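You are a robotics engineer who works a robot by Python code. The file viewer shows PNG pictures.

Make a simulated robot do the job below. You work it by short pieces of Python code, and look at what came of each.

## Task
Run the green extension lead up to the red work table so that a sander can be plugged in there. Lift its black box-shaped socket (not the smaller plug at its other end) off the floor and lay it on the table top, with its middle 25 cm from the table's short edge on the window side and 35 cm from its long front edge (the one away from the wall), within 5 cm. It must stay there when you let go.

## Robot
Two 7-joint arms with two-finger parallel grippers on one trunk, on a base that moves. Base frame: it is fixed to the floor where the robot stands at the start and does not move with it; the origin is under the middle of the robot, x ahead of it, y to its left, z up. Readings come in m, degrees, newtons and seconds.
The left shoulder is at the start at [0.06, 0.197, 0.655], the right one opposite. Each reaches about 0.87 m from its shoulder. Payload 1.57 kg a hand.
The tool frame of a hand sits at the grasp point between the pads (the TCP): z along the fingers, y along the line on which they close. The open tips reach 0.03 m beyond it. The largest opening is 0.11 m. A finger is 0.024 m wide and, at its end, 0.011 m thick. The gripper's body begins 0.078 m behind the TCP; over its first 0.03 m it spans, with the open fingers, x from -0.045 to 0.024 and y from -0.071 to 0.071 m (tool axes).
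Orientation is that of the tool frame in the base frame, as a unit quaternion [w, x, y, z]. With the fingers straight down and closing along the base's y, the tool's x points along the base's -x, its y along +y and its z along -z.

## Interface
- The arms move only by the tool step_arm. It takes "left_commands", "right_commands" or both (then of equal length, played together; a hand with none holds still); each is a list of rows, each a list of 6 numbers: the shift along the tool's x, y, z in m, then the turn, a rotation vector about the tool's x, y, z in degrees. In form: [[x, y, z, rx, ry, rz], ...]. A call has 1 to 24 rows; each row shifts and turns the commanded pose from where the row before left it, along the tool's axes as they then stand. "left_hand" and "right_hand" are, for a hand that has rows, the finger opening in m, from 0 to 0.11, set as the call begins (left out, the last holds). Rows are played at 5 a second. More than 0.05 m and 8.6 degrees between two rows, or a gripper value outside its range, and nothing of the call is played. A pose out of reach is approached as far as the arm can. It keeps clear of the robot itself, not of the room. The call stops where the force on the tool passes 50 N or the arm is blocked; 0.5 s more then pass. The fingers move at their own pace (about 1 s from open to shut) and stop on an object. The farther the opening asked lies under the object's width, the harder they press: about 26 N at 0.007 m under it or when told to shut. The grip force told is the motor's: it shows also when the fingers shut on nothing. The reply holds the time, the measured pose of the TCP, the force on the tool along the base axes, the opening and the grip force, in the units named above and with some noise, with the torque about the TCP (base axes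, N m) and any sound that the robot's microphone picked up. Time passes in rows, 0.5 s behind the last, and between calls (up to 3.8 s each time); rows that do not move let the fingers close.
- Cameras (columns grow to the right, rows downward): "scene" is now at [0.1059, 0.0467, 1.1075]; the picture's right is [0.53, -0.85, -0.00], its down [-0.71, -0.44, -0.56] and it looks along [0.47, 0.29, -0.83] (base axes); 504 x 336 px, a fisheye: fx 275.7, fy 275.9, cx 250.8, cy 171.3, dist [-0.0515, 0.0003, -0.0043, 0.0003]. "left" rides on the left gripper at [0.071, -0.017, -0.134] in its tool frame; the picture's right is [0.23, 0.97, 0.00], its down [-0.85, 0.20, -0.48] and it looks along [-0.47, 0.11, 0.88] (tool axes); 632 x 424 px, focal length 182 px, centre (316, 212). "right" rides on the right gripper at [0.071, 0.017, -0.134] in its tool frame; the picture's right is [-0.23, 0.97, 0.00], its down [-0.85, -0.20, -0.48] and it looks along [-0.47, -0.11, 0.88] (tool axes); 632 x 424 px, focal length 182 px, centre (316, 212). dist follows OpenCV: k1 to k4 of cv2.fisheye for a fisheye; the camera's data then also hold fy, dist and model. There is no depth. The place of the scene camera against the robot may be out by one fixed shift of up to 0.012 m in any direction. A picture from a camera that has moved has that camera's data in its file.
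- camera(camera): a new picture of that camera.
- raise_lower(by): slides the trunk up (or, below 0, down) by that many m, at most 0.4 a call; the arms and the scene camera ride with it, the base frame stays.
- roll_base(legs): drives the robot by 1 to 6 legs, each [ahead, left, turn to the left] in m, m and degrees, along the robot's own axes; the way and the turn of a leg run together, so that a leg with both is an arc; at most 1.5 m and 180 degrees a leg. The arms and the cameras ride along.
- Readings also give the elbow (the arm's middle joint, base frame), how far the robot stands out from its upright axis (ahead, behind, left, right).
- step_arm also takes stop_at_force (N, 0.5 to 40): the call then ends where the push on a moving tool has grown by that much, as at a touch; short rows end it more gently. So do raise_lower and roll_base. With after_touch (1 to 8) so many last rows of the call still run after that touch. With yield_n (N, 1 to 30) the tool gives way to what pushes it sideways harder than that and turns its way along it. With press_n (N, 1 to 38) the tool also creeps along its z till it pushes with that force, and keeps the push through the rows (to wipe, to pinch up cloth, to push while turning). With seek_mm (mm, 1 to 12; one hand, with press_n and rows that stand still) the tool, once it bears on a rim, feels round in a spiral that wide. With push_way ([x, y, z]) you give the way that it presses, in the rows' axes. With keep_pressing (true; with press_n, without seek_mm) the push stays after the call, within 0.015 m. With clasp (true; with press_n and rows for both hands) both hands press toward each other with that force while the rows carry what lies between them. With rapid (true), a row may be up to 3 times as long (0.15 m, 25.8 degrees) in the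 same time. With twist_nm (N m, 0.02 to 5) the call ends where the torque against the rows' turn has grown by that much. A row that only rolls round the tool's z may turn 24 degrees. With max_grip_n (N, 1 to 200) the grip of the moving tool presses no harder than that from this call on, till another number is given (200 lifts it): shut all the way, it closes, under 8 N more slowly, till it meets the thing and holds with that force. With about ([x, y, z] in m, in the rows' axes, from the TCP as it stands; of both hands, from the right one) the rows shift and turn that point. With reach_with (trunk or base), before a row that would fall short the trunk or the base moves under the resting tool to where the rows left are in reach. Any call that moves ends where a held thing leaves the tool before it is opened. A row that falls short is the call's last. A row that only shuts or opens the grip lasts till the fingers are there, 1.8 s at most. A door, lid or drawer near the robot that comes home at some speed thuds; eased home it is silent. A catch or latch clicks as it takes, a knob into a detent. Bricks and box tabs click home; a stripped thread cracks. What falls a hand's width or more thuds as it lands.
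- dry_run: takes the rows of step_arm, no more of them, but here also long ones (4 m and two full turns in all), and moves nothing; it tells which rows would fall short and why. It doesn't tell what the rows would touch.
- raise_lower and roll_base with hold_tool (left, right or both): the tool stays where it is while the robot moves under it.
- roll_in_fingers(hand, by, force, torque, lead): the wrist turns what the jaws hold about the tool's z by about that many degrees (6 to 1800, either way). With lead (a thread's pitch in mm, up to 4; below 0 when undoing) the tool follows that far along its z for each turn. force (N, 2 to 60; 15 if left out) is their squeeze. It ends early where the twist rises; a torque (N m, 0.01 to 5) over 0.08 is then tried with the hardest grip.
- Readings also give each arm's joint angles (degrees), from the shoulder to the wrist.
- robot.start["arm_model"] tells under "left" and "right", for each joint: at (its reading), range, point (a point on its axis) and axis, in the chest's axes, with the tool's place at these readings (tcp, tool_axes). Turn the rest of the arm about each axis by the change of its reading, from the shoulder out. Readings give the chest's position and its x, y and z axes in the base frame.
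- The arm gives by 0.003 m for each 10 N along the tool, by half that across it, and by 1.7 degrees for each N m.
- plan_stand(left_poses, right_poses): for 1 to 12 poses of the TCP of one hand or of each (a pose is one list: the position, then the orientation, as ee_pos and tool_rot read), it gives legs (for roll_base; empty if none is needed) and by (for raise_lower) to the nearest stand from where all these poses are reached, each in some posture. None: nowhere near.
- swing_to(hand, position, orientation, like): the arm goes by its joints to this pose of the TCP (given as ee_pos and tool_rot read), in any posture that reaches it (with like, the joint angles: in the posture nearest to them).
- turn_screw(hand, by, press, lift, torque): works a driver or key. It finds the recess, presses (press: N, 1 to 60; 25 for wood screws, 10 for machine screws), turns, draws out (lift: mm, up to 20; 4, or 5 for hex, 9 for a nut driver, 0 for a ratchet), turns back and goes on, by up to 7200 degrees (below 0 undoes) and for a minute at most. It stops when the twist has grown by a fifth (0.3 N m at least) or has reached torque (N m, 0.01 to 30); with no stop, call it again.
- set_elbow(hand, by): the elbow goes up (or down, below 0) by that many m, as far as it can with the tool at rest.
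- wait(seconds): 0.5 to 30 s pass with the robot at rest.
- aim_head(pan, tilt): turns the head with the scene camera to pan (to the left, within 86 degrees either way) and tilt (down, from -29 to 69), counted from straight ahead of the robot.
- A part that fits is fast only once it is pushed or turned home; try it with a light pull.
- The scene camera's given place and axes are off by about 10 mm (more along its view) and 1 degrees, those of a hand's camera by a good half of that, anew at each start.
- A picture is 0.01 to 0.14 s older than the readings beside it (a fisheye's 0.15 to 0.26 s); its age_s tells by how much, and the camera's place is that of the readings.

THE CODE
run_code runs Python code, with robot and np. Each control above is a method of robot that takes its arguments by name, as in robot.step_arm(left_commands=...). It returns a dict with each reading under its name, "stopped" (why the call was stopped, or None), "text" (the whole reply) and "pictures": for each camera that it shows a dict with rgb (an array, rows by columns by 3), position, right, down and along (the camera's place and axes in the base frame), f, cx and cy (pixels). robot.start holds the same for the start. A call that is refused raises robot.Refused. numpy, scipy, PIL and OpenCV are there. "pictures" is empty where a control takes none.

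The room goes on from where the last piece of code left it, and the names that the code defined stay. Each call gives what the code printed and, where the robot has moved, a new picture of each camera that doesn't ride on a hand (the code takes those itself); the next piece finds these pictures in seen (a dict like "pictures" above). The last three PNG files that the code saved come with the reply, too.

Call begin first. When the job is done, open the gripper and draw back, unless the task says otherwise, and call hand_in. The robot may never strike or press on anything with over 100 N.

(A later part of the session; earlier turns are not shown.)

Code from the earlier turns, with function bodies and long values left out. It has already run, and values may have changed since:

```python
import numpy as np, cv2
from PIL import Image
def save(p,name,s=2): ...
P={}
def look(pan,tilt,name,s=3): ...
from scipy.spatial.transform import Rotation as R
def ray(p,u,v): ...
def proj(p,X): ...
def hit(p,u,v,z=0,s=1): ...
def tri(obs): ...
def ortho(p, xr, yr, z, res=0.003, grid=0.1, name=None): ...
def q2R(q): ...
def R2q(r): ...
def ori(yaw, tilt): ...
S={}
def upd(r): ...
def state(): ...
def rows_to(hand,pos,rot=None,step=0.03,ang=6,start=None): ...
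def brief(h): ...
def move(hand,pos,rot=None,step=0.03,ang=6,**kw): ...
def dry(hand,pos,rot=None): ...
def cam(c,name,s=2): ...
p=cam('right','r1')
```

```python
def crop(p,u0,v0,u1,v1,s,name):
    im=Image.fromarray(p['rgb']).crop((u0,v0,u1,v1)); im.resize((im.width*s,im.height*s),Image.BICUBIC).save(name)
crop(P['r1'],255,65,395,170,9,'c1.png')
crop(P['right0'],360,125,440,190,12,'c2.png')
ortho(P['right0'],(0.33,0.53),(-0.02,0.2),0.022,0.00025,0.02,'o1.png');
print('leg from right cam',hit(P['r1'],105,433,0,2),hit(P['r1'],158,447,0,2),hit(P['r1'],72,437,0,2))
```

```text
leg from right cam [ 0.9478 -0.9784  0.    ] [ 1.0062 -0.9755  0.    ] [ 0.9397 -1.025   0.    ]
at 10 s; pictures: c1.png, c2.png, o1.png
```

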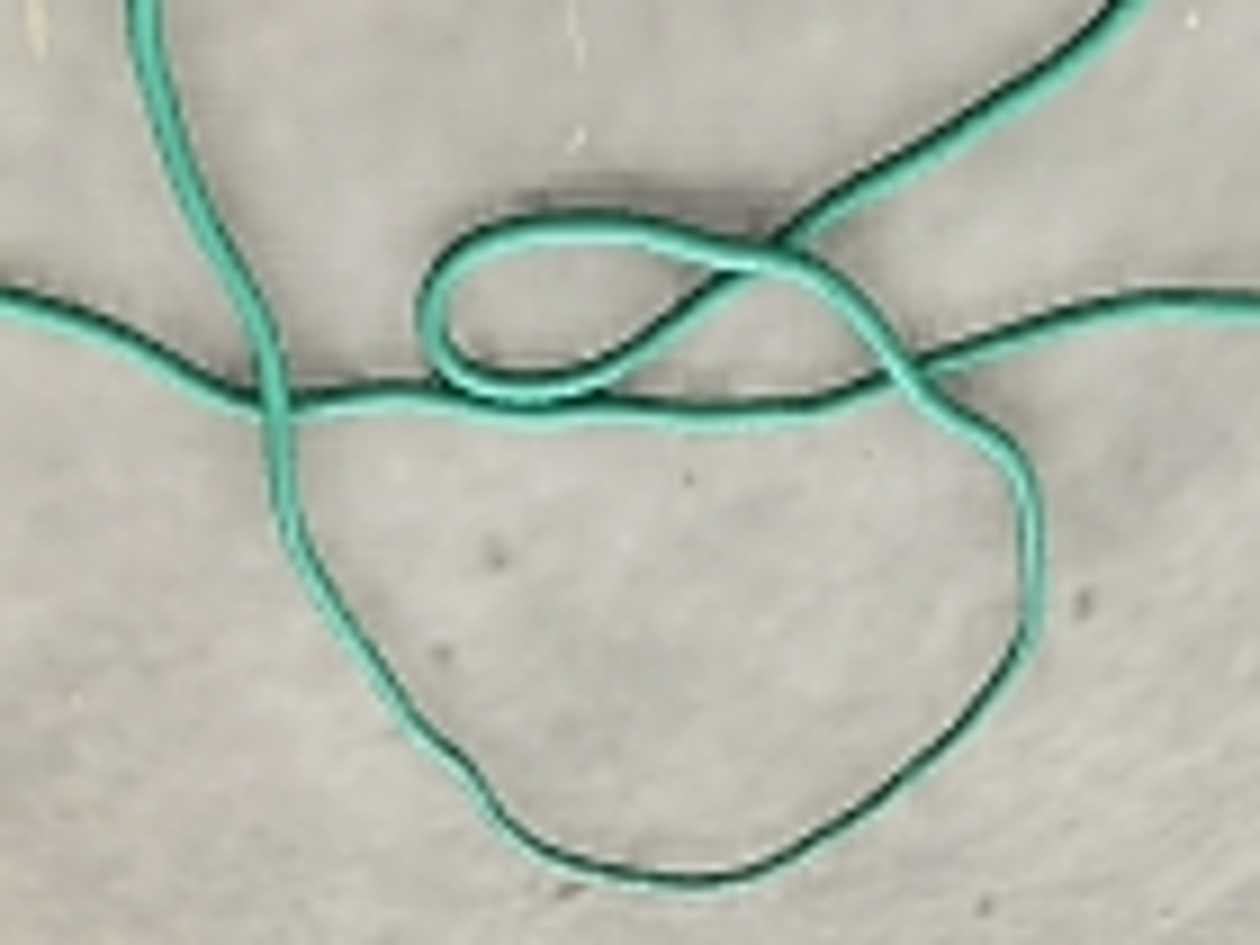

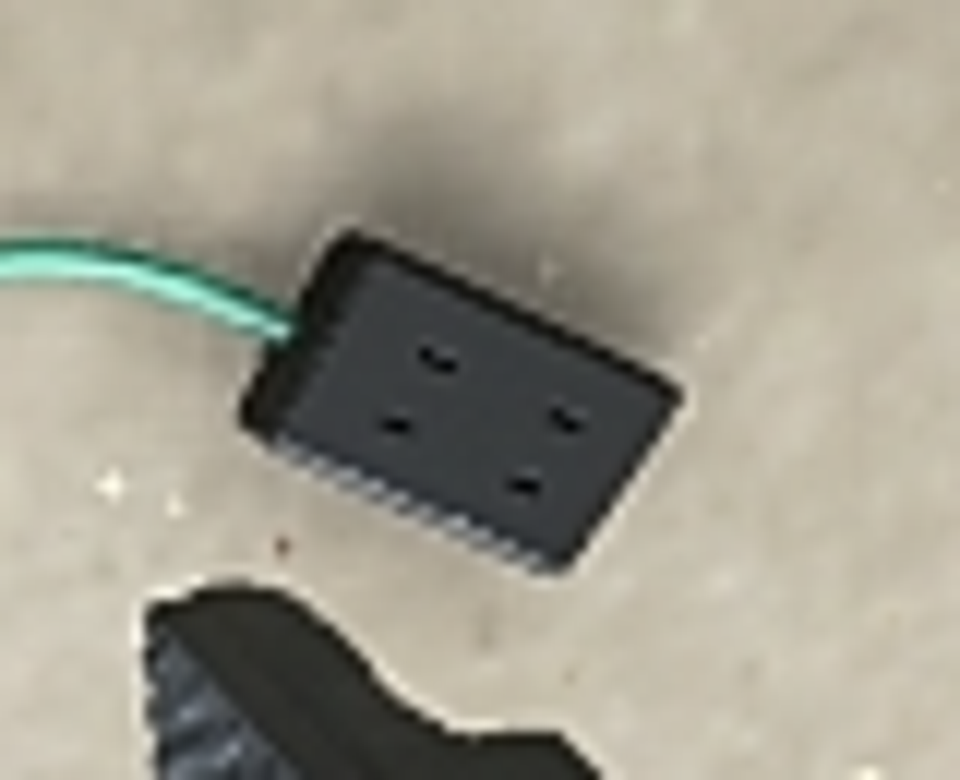

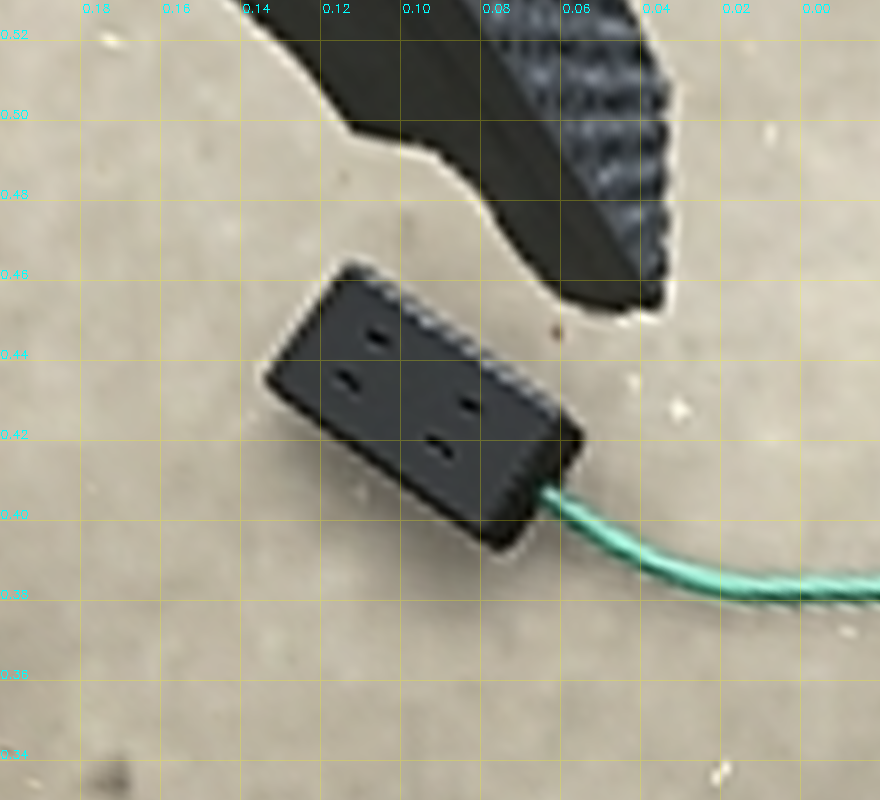

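```python
state()
dry('right',[0.40,-0.28,0.55],ori(0,40))
move('right',[0.40,-0.28,0.55],ori(0,40))
look(86,45,'a5',2)
look(10,60,'a6',2)
state()
for tilt in (20,30):
    Rg=ori(53,tilt); z=Rg.apply([0,0,1])
    dry('left',np.array([0.428,0.096,0.034])-0.1*z,Rg)
    dry('left',np.array([0.428,0.096,0.034]),Rg)
```

```text
right hand would fall short: row 5 (row 5: joint 4 at its end (1 is at the shoulder); short by 0.063 m and 1.0 degrees; the last pose is in reach with the trunk moved by -0.1 m; with reach_with the robot looks for a place from which the rows are in reach)
right pos [0.4427, -0.2673, 0.5183] rot [0.336, -0.001, 0.942, 0.001] F [0.3, 0.3, 0.5] gap 0.11 grip 0.0 
  q [59.7, 6.1, 43.6, 146.8, -38.6, -11.5, 22.6] elbow [0.1092, -0.2362, 0.9648] stopped None
a5 [0.0393 0.1007 1.1259] [ 0.049   0.706  -0.7065]
a6 [0.111  0.0144 1.1018] [ 0.4897  0.0875 -0.8675]
every row is in reach
every row is in reach
every row is in reach
every row is in reach
at 19 s; pictures: scene, a5.png, a6.png
```

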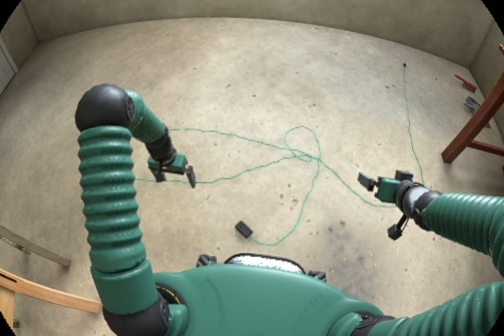

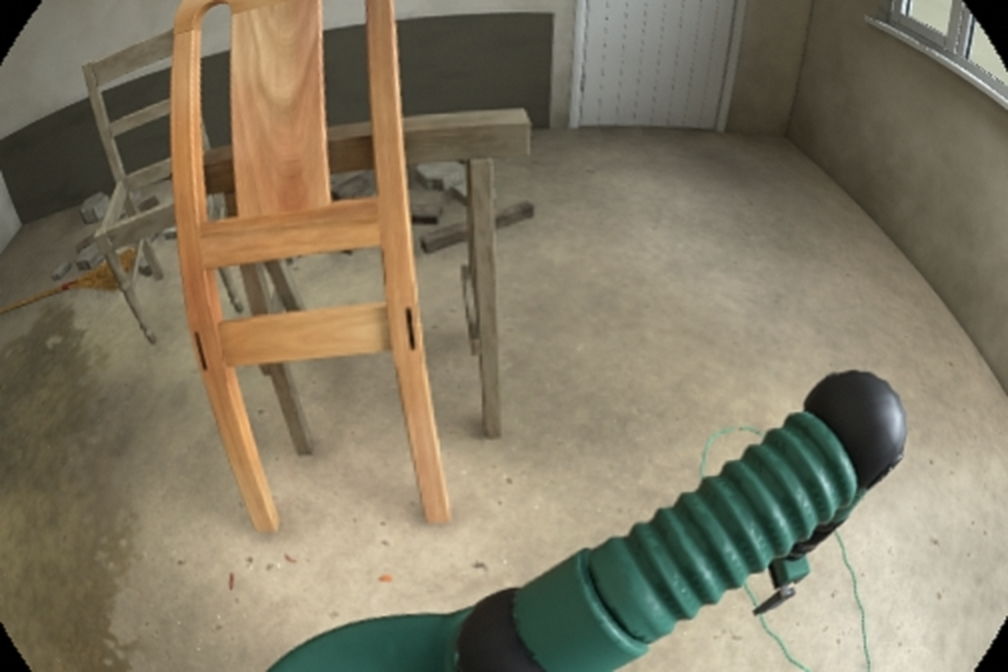

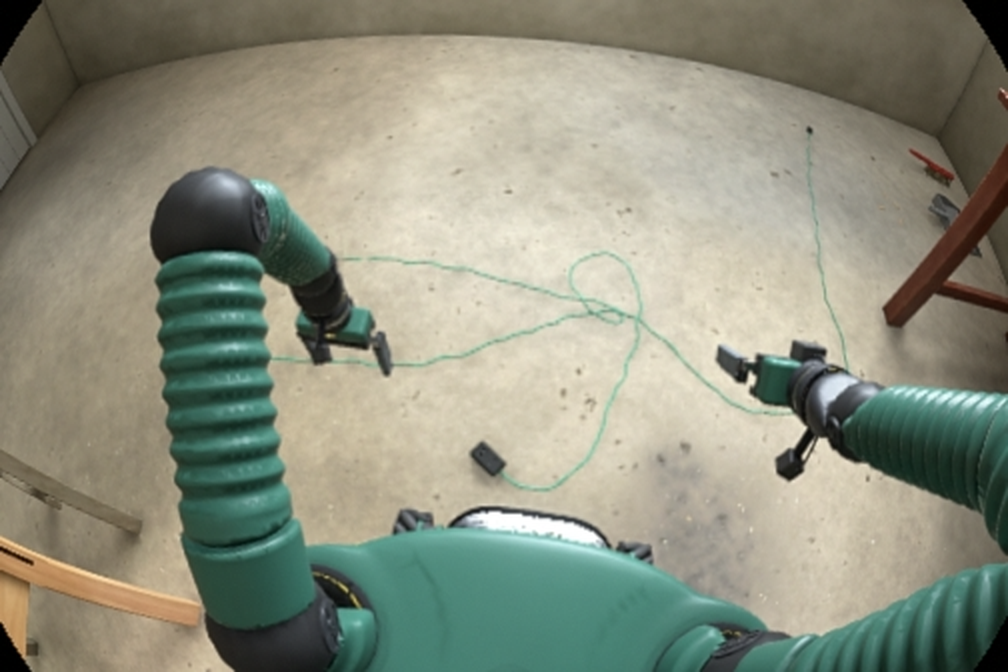

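```python
Rg=ori(53,28); zg=Rg.apply([0,0,1])
G=np.array([0.428,0.096,0.012])-0.024*zg
print(G)
move('left',G-0.10*zg,Rg,left_hand=0.08)
p=cam('left','l1')
ortho(p,(0.33,0.53),(-0.02,0.2),0.024,0.00025,0.02,'o1.png');
```

```text
[0.4212 0.087  0.0332]
left pos [0.394, 0.047, 0.121] rot [0.217, -0.434, 0.868, 0.108] F [0.3, -0.8, -0.1] gap 0.0799 grip 0.0 
  q [-25.4, 88.2, 17.5, 92.7, 81.7, -45.6, -3.2] elbow [0.3363, 0.0554, 0.6284] stopped None
at 23 s; pictures: scene, l1.png, o1.png
```

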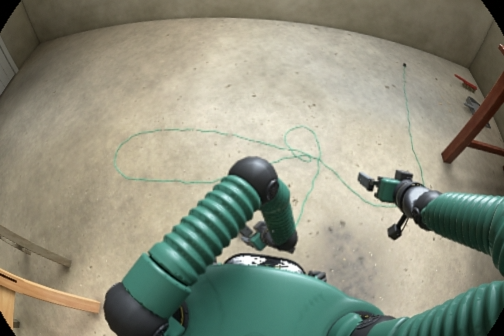

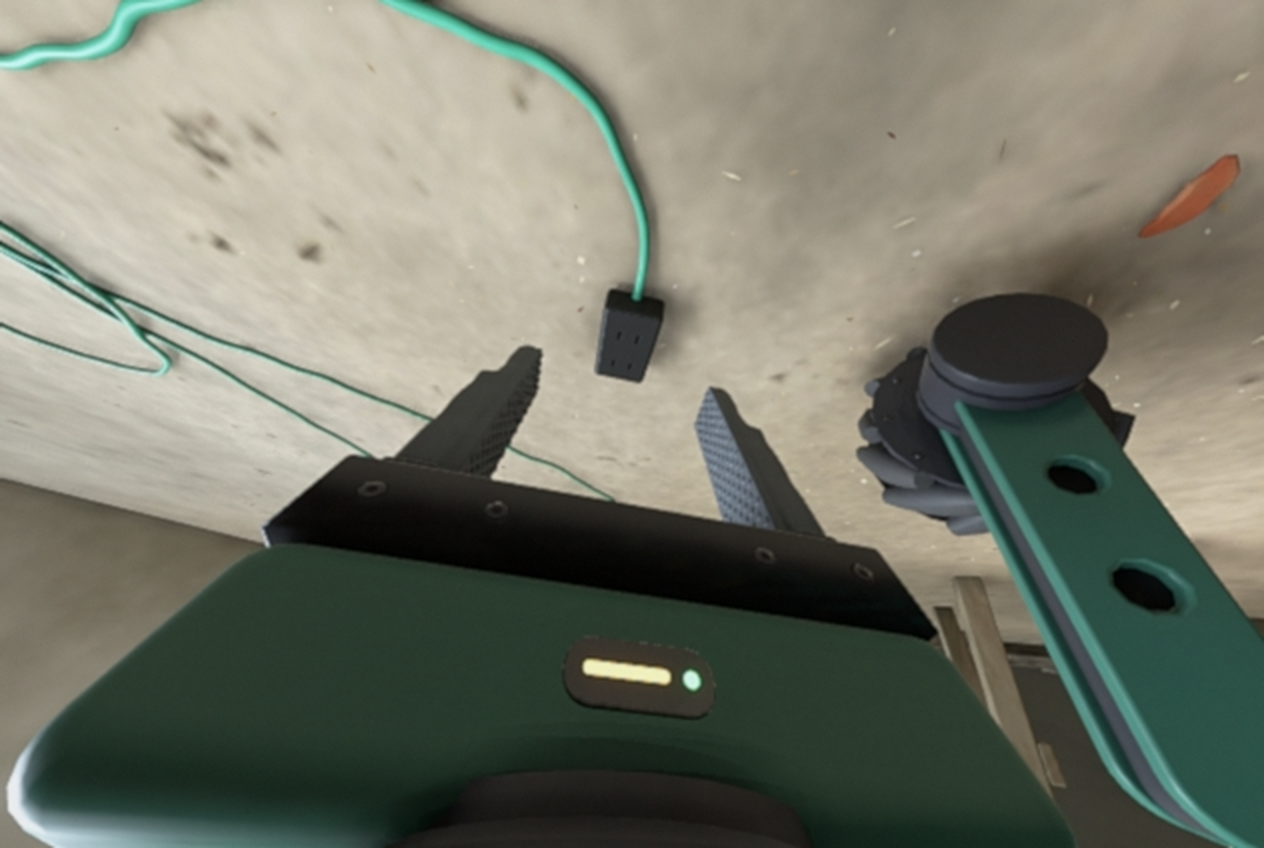

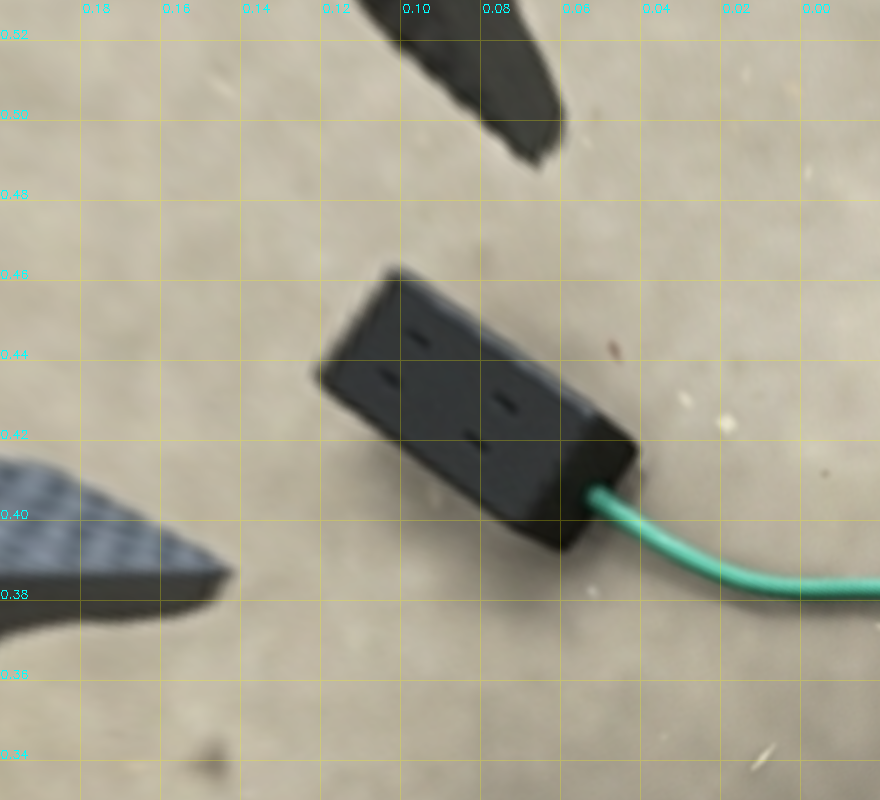

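```python
C=np.array([0.431,0.088,0.012])
Rg=ori(54,28); zg=Rg.apply([0,0,1])
G=C-0.024*zg
move('left',G-0.025*zg,Rg,step=0.015)
p=cam('left','l2')
ortho(p,(0.33,0.53),(-0.02,0.2),0.024,0.00025,0.02,'o1.png');
print(S['chest position'],S['robot x, y, heading'])
```

```text
left pos [0.4159, 0.0689, 0.0566] rot [0.216, -0.441, 0.864, 0.111] F [-0.3, 0.0, -0.1] gap 0.0799 grip 0.0 
  q [-23.5, 99.9, 15.4, 77.3, 82.3, -42.5, -9.4] elbow [0.3306, 0.069, 0.5689] stopped None
[-0.0008, 0.0005, 0.6555] [-0.0038, -0.0018, 0.1]
at 24 s; pictures: scene, l2.png, o1.png
```

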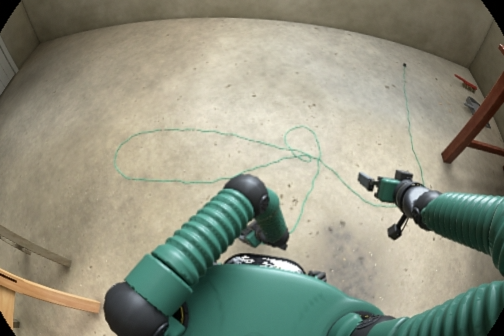

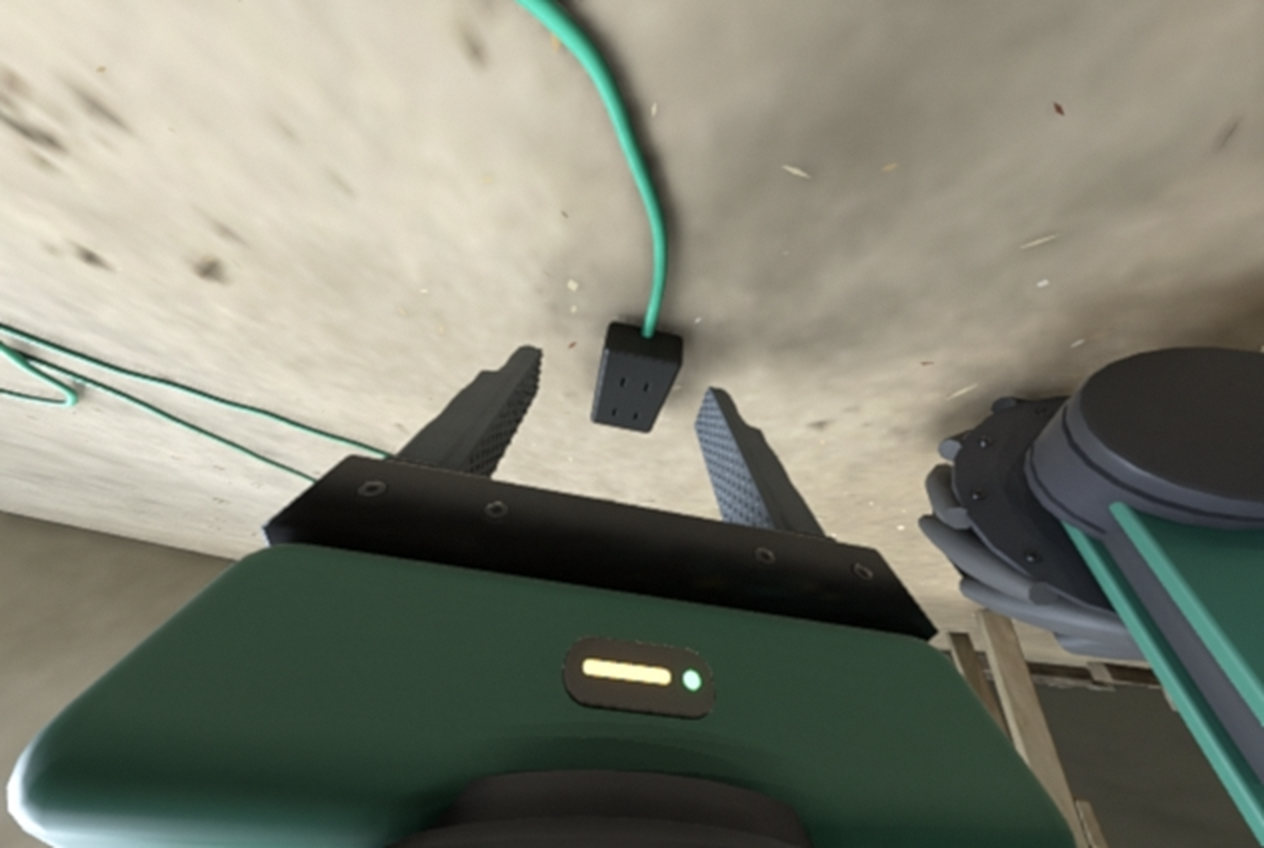

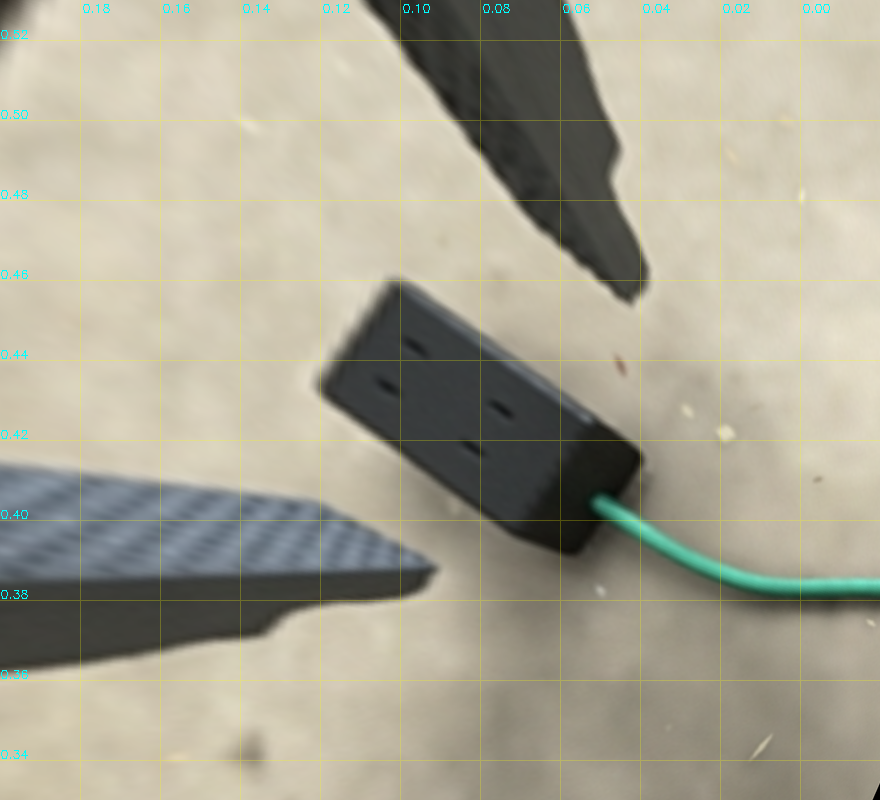

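```python
C=np.array([0.430,0.088,0.012]); G=C-0.024*zg
move('left',G+[0,0,0.008],Rg,step=0.008)
r=move('left',G+[0,0,-0.005],Rg,step=0.002,stop_at_force=4)
print(r['text'])
```

```text
left pos [0.4236, 0.0796, 0.0411] rot [0.216, -0.441, 0.864, 0.111] F [0.9, -0.4, -1.2] gap 0.0799 grip 0.1 
  q [-22.4, 102.6, 14.6, 73.5, 82.1, -41.2, -11.2] elbow [0.3267, 0.0781, 0.55] stopped None
t: 27.3
left_ee_pos: [0.4224, 0.0792, 0.0314]
left_tool_rot: [0.216, -0.438, 0.866, 0.109]
left_force: [-0.5, 0.7, 1.6]
left_moment: [0.01, -0.02, 0.03]
left_finger_gap: 0.0799
left_grip_force: 0.0
left_joint angles: [-22.8, 104.4, 14.6, 71.4, 82.0, -41.0, -11.7]
left_elbow: [0.3255, 0.0755, 0.5453]
right_ee_pos: [0.4442, -0.2679, 0.5183]
right_tool_rot: [0.336, -0.001, 0.942, 0.002]
right_force: [-0.3, 0.2, 1.0]
right_moment: [0.0, -0.02, -0.04]
right_finger_gap: 0.11
right_grip_force: 0.1
right_joint angles: [59.0, 6.4, 43.0, 146.7, -37.5, -11.5, 21.4]
right_elbow: [0.1128, -0.2375, 0.9635]
left joints allow a turn about the tool's z of: [110.0, -190.0]
trunk travel left (down, up): [-0.151, 0.839]
robot x, y, heading: [-0.0038, -0.0018, 0.1]
stands out: [0.478, 0.33, 0.308, 0.339]
chest position: [-0.0009, 0.0005, 0.6555]
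chest axes: [[1.0, 0.0, -0.0017], [0.0, 1.0, 0.0011], [0.0017, -0.0011, 1.0]]
head pan, tilt: [10.1, 60.1]
stopped in row 7 (left hand): the force on the tool changed by as much as was asked; the commanded pose now lies on the row's line, as far along as the tool got
left pos [0.4224, 0.0792, 0.0314] rot [0.216, -0.438, 0.866, 0.109] F [-0.5, 0.7, 1.6] gap 0.0799 grip 0.0 
  q [-22.8, 104.4, 14.6, 71.4, 82.0, -41.0, -11.7] elbow [0.3255, 0.0755, 0.5453] stopped stopped in row 7 (left hand): the force on the tool changed by as much as was asked; the commanded pose now lies on the row's line, as far along as the tool got
t: 27.3
left_ee_pos: [0.4224, 0.0792, 0.0314]
left_tool_rot: [0.216, -0.438, 0.866, 0.109]
left_force: [-0.5, 0.7, 1.6]
left_moment: [0.01, -0.02, 0.03]
left_finger_gap: 0.0799
left_grip_force: 0.0
left_joint angles: [-22.8, 104.4, 14.6, 71.4, 82.0, -41.0, -11.7]
left_elbow: [0.3255, 0.0755, 0.5453]
right_ee_pos: [0.4442, -0.2679, 0.5183]
right_tool_rot: [0.336, -0.001, 0.942, 0.002]
right_force: [-0.3, 0.2, 1.0]
right_moment: [0.0, -0.02, -0.04]
right_finger_gap: 0.11
right_grip_force: 0.1
right_joint angles: [59.0, 6.4, 43.0, 146.7, -37.5, -11.5, 21.4]
right_elbow: [0.1128, -0.2375, 0.9635]
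left joints allow a turn about the tool's z of: [110.0, -190.0]
trunk travel left (down, up): [-0.151, 0.839]
robot x, y, heading: [-0.0038, -0.0018, 0.1]
stands out: [0.478, 0.33, 0.308, 0.339]
chest position: [-0.0009, 0.0005, 0.6555]
chest axes: [[1.0, 0.0, -0.0017], [0.0, 1.0, 0.0011], [0.0017, -0.0011, 1.0]]
head pan, tilt: [10.1, 60.1]
stopped in row 7 (left hand): the force on the tool changed by as much as was asked; the commanded pose now lies on the row's line, as far along as the tool got
at 27 s; pictures: scene
```

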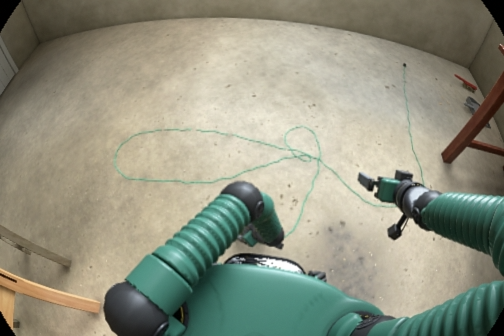

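```python
move('left',np.array(S['left_ee_pos'])+[0,0,0.0025],Rg)
Z=[[0]*6]
r=upd(robot.step_arm(left_commands=Z*7,left_hand=0.0)); brief('left')
grasp_pos=np.array(S['left_ee_pos']); grasp_rot=q2R(S['left_tool_rot'])
p=cam('left','l3')
ortho(p,(0.33,0.53),(-0.02,0.2),0.024,0.00025,0.02,'o1.png');
```

```text
left pos [0.4238, 0.0788, 0.0331] rot [0.216, -0.441, 0.864, 0.111] F [0.4, -0.4, 0.0] gap 0.08 grip 0.1 
  q [-22.6, 104.1, 14.8, 71.4, 82.6, -41.3, -12.1] elbow [0.3257, 0.0759, 0.5468] stopped None
left pos [0.4236, 0.0792, 0.0335] rot [0.212, -0.442, 0.865, 0.11] F [0.1, 0.2, -0.2] gap 0.0391 grip 25.9 
  q [-22.4, 103.9, 14.8, 71.8, 82.3, -41.0, -12.0] elbow [0.3287, 0.0781, 0.5476] stopped None
at 30 s; pictures: scene, l3.png, o1.png
```

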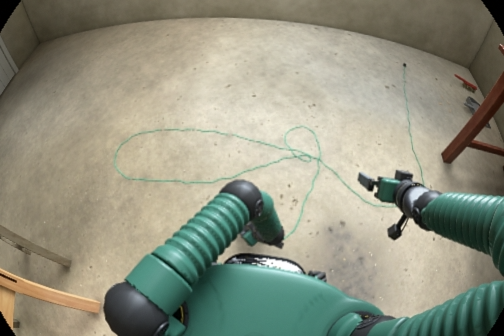

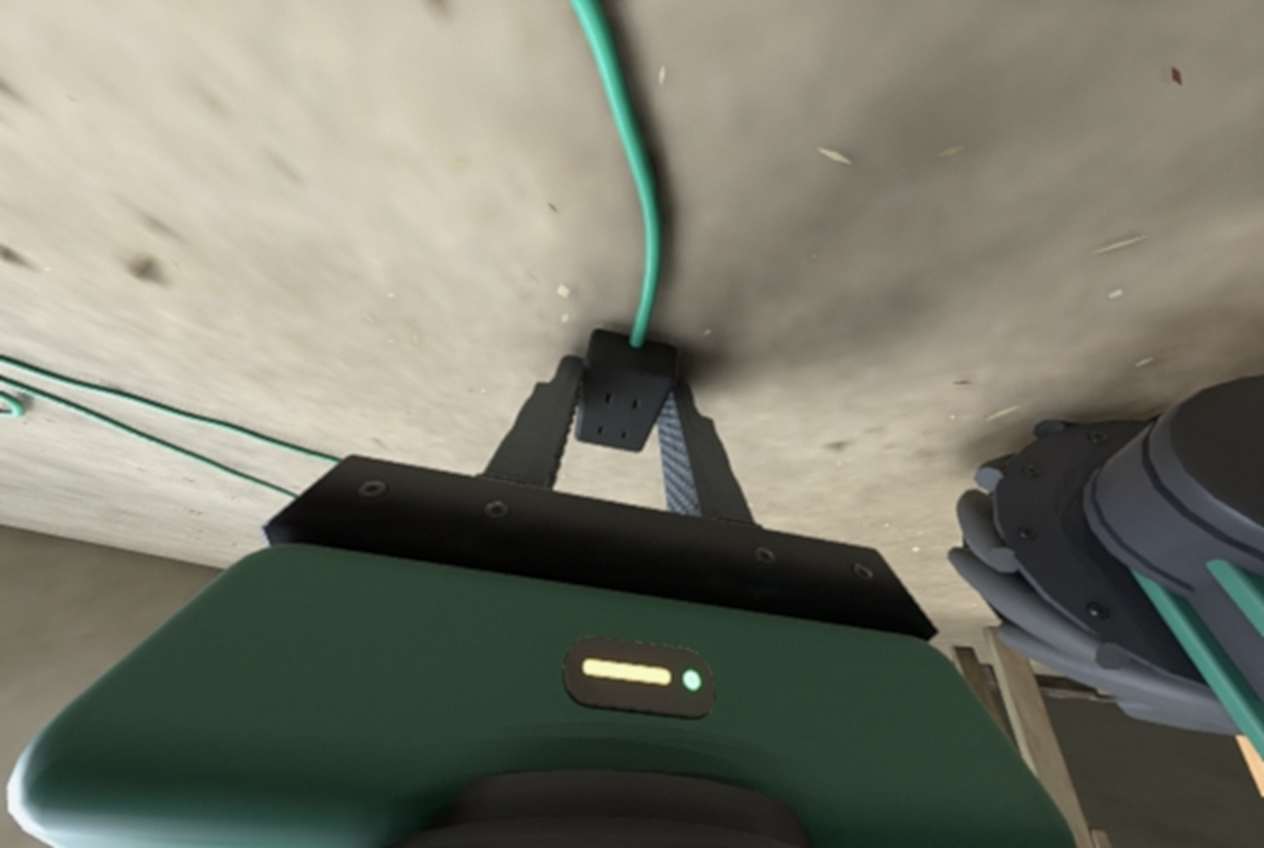

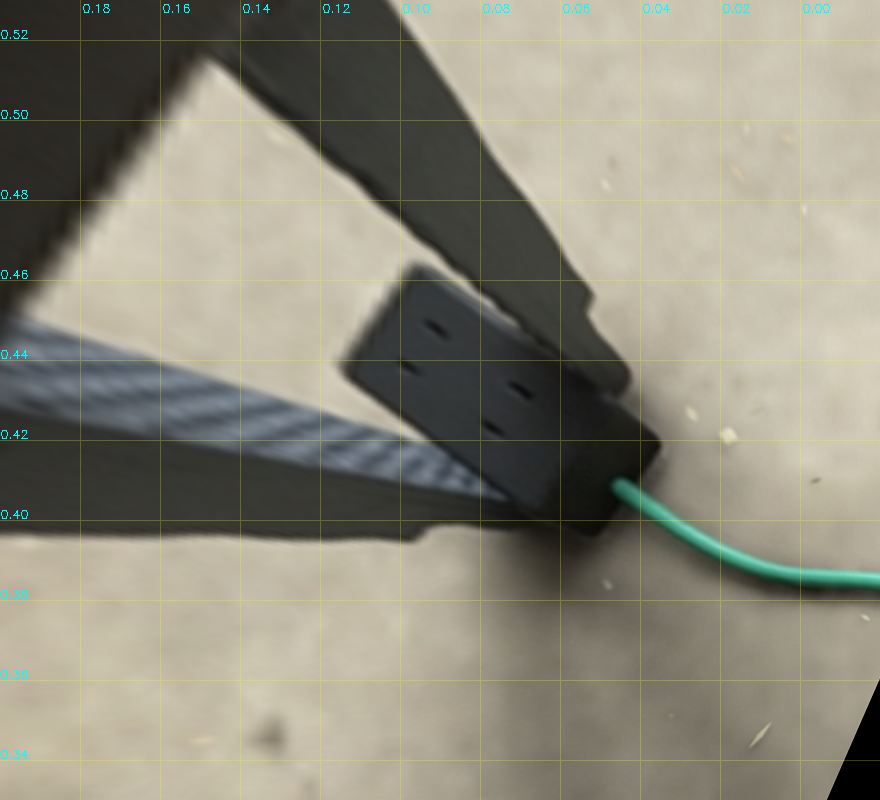

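```python
move('left',grasp_pos+[0.02,0,0.12],Rg,step=0.012)
p=cam('left','l4')
state()
dry('left',[0.58,0.12,0.42],ori(15,28))
```

```text
left pos [0.4406, 0.0778, 0.1541] rot [0.217, -0.441, 0.864, 0.108] F [-0.2, -0.3, -0.3] gap 0.0391 grip 25.7 
  q [-18.9, 82.1, 16.4, 94.7, 83.2, -43.4, -10.4] elbow [0.3522, 0.0867, 0.6641] stopped None
every row is in reach
at 33 s; pictures: scene, l4.png
```

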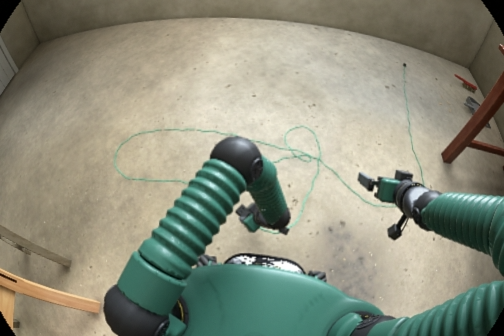

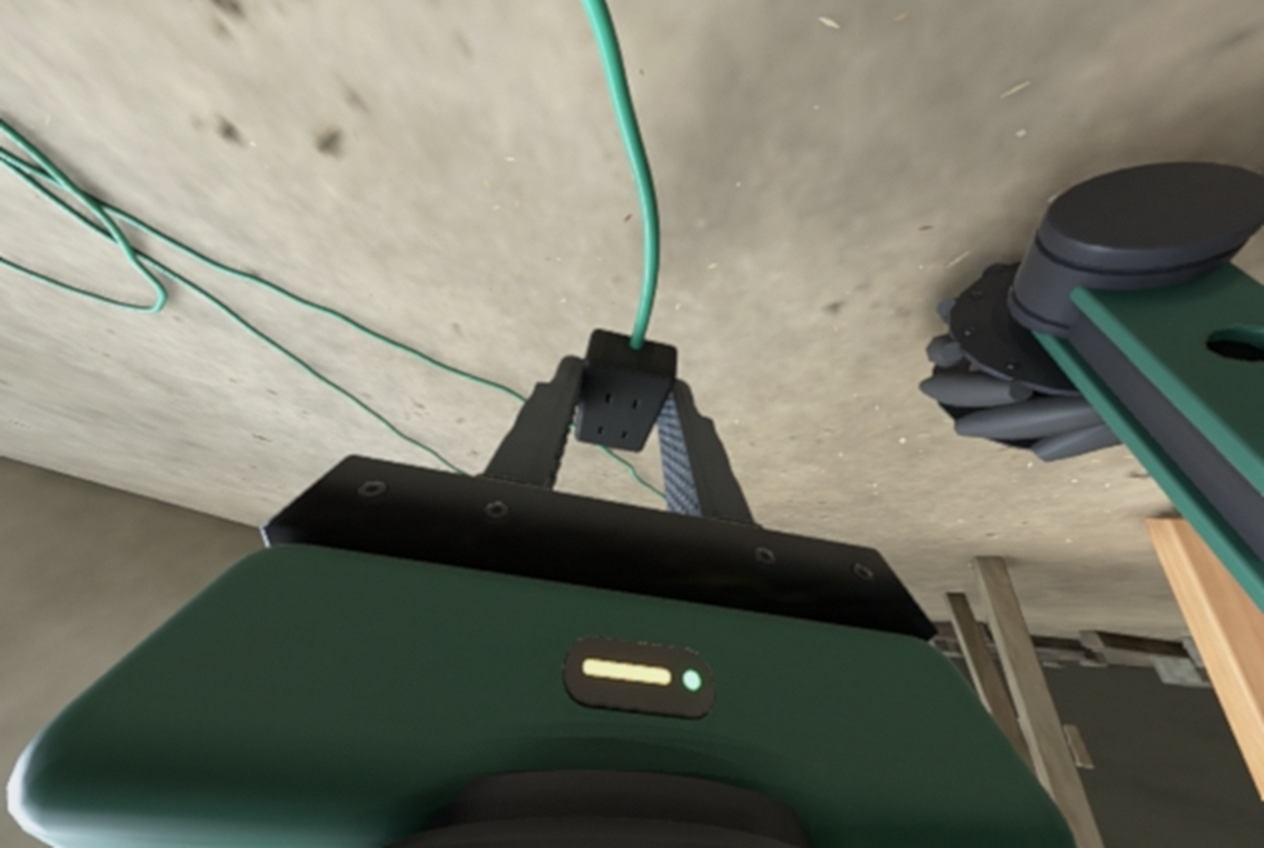

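```python
move('left',[0.58,0.10,0.42],ori(20,28),step=0.015,ang=3)
p=cam('left','l5')
p=look(0,58,'a7',3)
print(state()['text'])
```

```text
left pos [0.5816, 0.1008, 0.4217] rot [0.237, -0.167, 0.956, 0.044] F [0.0, 0.5, -1.6] gap 0.0391 grip 26.2 
  q [1.8, 43.3, 25.8, 104.6, 103.6, -33.7, -80.2] elbow [0.2949, 0.189, 0.8611] stopped None
a7 [ 0.1155 -0.0008  1.1056] [ 0.5281 -0.0001 -0.8492]
t: 39.3
left_ee_pos: [0.5815, 0.1006, 0.4215]
left_tool_rot: [0.238, -0.167, 0.956, 0.044]
left_force: [0.0, 0.5, -1.9]
left_mean force: [0.04, 0.08, -0.96]
left_moment: [0.03, 0.01, 0.01]
left_finger_gap: 0.0391
left_grip_force: 25.9
left_joint angles: [1.8, 43.3, 25.8, 104.7, 103.5, -33.7, -80.1]
left_elbow: [0.2949, 0.189, 0.8611]
right_ee_pos: [0.4443, -0.2677, 0.5182]
right_tool_rot: [0.336, -0.002, 0.942, 0.002]
right_force: [0.0, 0.0, -0.1]
right_mean force: [-0.16, -0.06, 0.29]
right_moment: [0.01, 0.01, -0.03]
right_finger_gap: 0.11
right_grip_force: 0.0
right_joint angles: [59.0, 6.4, 43.0, 146.7, -37.5, -11.5, 21.5]
right_elbow: [0.1128, -0.2375, 0.9635]
trunk travel left (down, up): [-0.151, 0.839]
robot x, y, heading: [-0.0038, -0.0018, 0.1]
stands out: [0.614, 0.33, 0.308, 0.339]
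chest position: [-0.0006, 0.0008, 0.6555]
chest axes: [[1.0, 0.0, -0.0021], [0.0, 1.0, 0.0006], [0.0021, -0.0006, 1.0]]
head pan, tilt: [-0.1, 58.0]
at 39 s; pictures: scene, l5.png, a7.png
```

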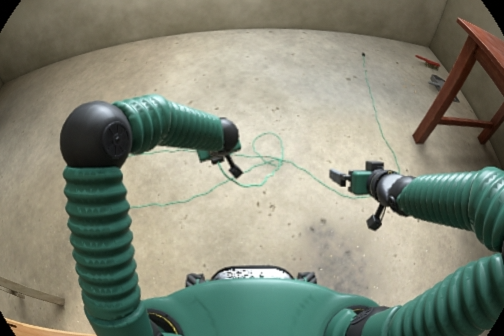

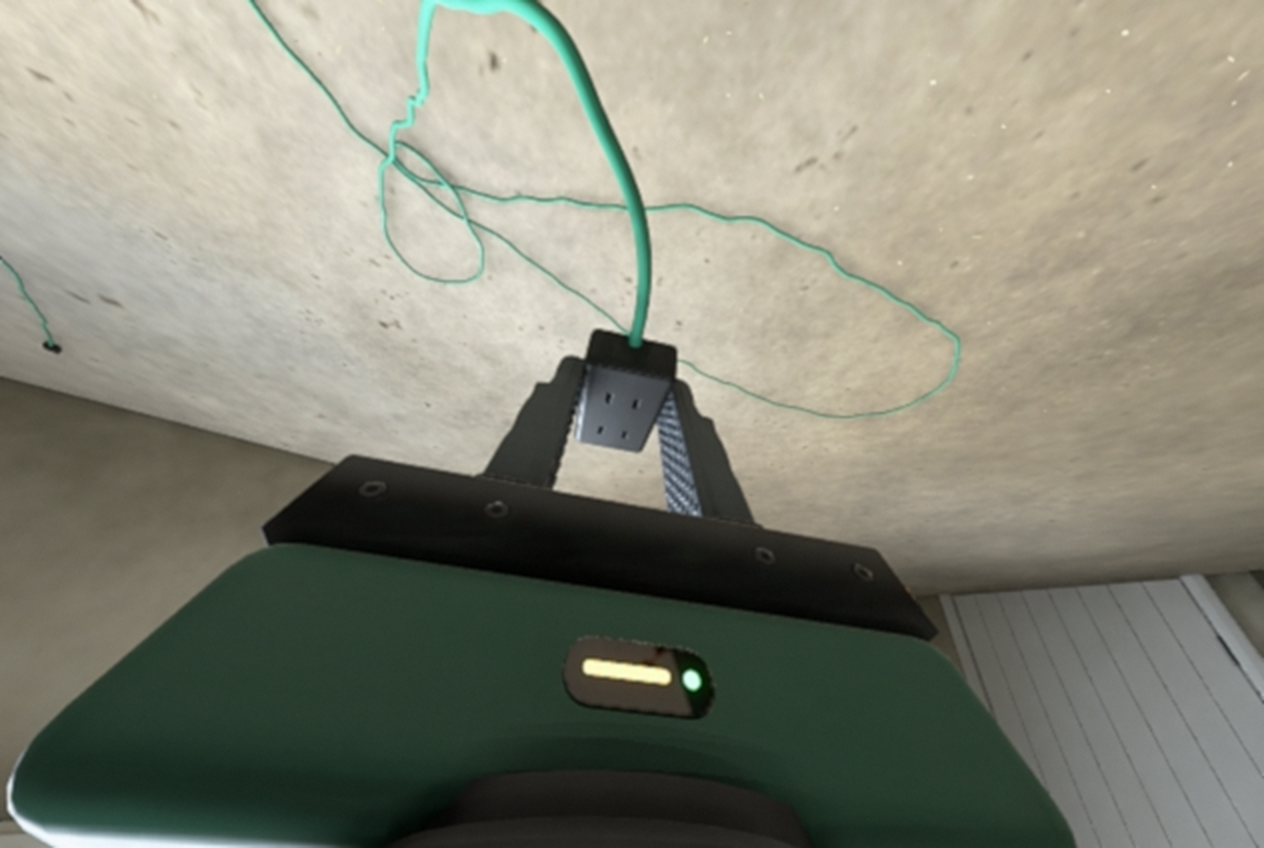

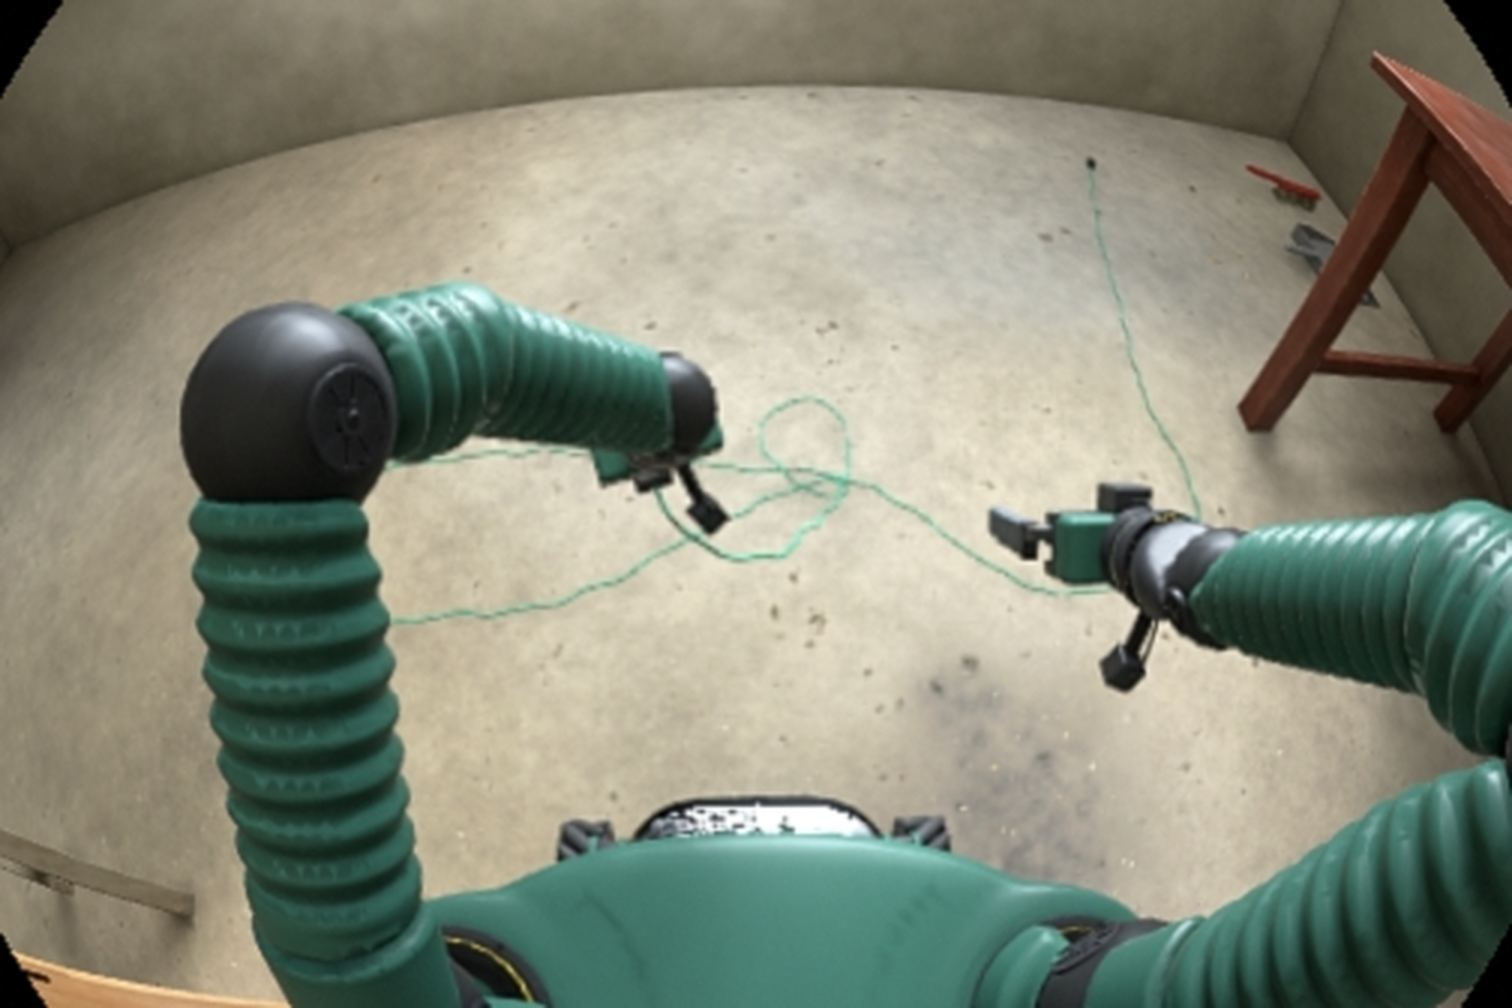

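```python
r=upd(robot.raise_lower(by=0.31,stop_at_force=8)); brief('left')
p=cam('left','l6')
if not r['stopped']:
    r=upd(robot.raise_lower(by=0.31,stop_at_force=8)); brief('left')
p=cam('left','l7')
p=look(-10,60,'a8',3)
print(state()['text'])
```

```text
left pos [0.5819, 0.0997, 0.7305] rot [0.238, -0.167, 0.956, 0.044] F [0.0, 0.3, -0.5] gap 0.0388 grip 26.2 
  q [1.5, 43.0, 25.4, 104.7, 103.9, -33.5, -80.3] elbow [0.2975, 0.1871, 1.1689] stopped None
left pos [0.5819, 0.0992, 1.0404] rot [0.238, -0.167, 0.956, 0.044] F [0.8, 0.6, -1.3] gap 0.0388 grip 25.9 
  q [1.2, 42.8, 25.1, 104.8, 104.4, -33.4, -80.5] elbow [0.2951, 0.1878, 1.4823] stopped None
a8 [ 0.1126 -0.0149  1.7205] [ 0.4898 -0.0855 -0.8676]
t: 80.6
left_ee_pos: [0.5822, 0.0996, 1.0407]
left_tool_rot: [0.238, -0.167, 0.956, 0.044]
left_force: [-0.4, 0.1, -2.1]
left_mean force: [-0.09, -0.36, -1.2]
left_moment: [0.02, -0.01, 0.03]
left_finger_gap: 0.0388
left_grip_force: 25.3
left_joint angles: [1.3, 42.8, 25.1, 104.7, 104.5, -33.4, -80.7]
left_elbow: [0.2951, 0.1878, 1.4823]
right_ee_pos: [0.445, -0.2671, 1.1369]
right_tool_rot: [0.336, -0.002, 0.942, 0.002]
right_force: [-1.7, -1.1, -0.3]
right_mean force: [-0.25, 0.05, 0.03]
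right_moment: [0.03, -0.01, -0.02]
right_finger_gap: 0.11
right_grip_force: 0.1
right_joint angles: [60.7, 6.0, 44.8, 146.7, -39.0, -11.3, 23.0]
right_elbow: [0.1096, -0.2357, 1.5818]
trunk travel left (down, up): [-0.771, 0.219]
robot x, y, heading: [-0.0038, -0.0018, 0.1]
stands out: [0.615, 0.33, 0.308, 0.339]
chest position: [0.0027, -0.0007, 1.2724]
chest axes: [[1.0, 0.0, -0.0021], [0.0, 1.0, 0.0006], [0.0021, -0.0006, 1.0]]
head pan, tilt: [-9.9, 60.1]
at 81 s; pictures: scene, l6.png, l7.png, a8.png
```

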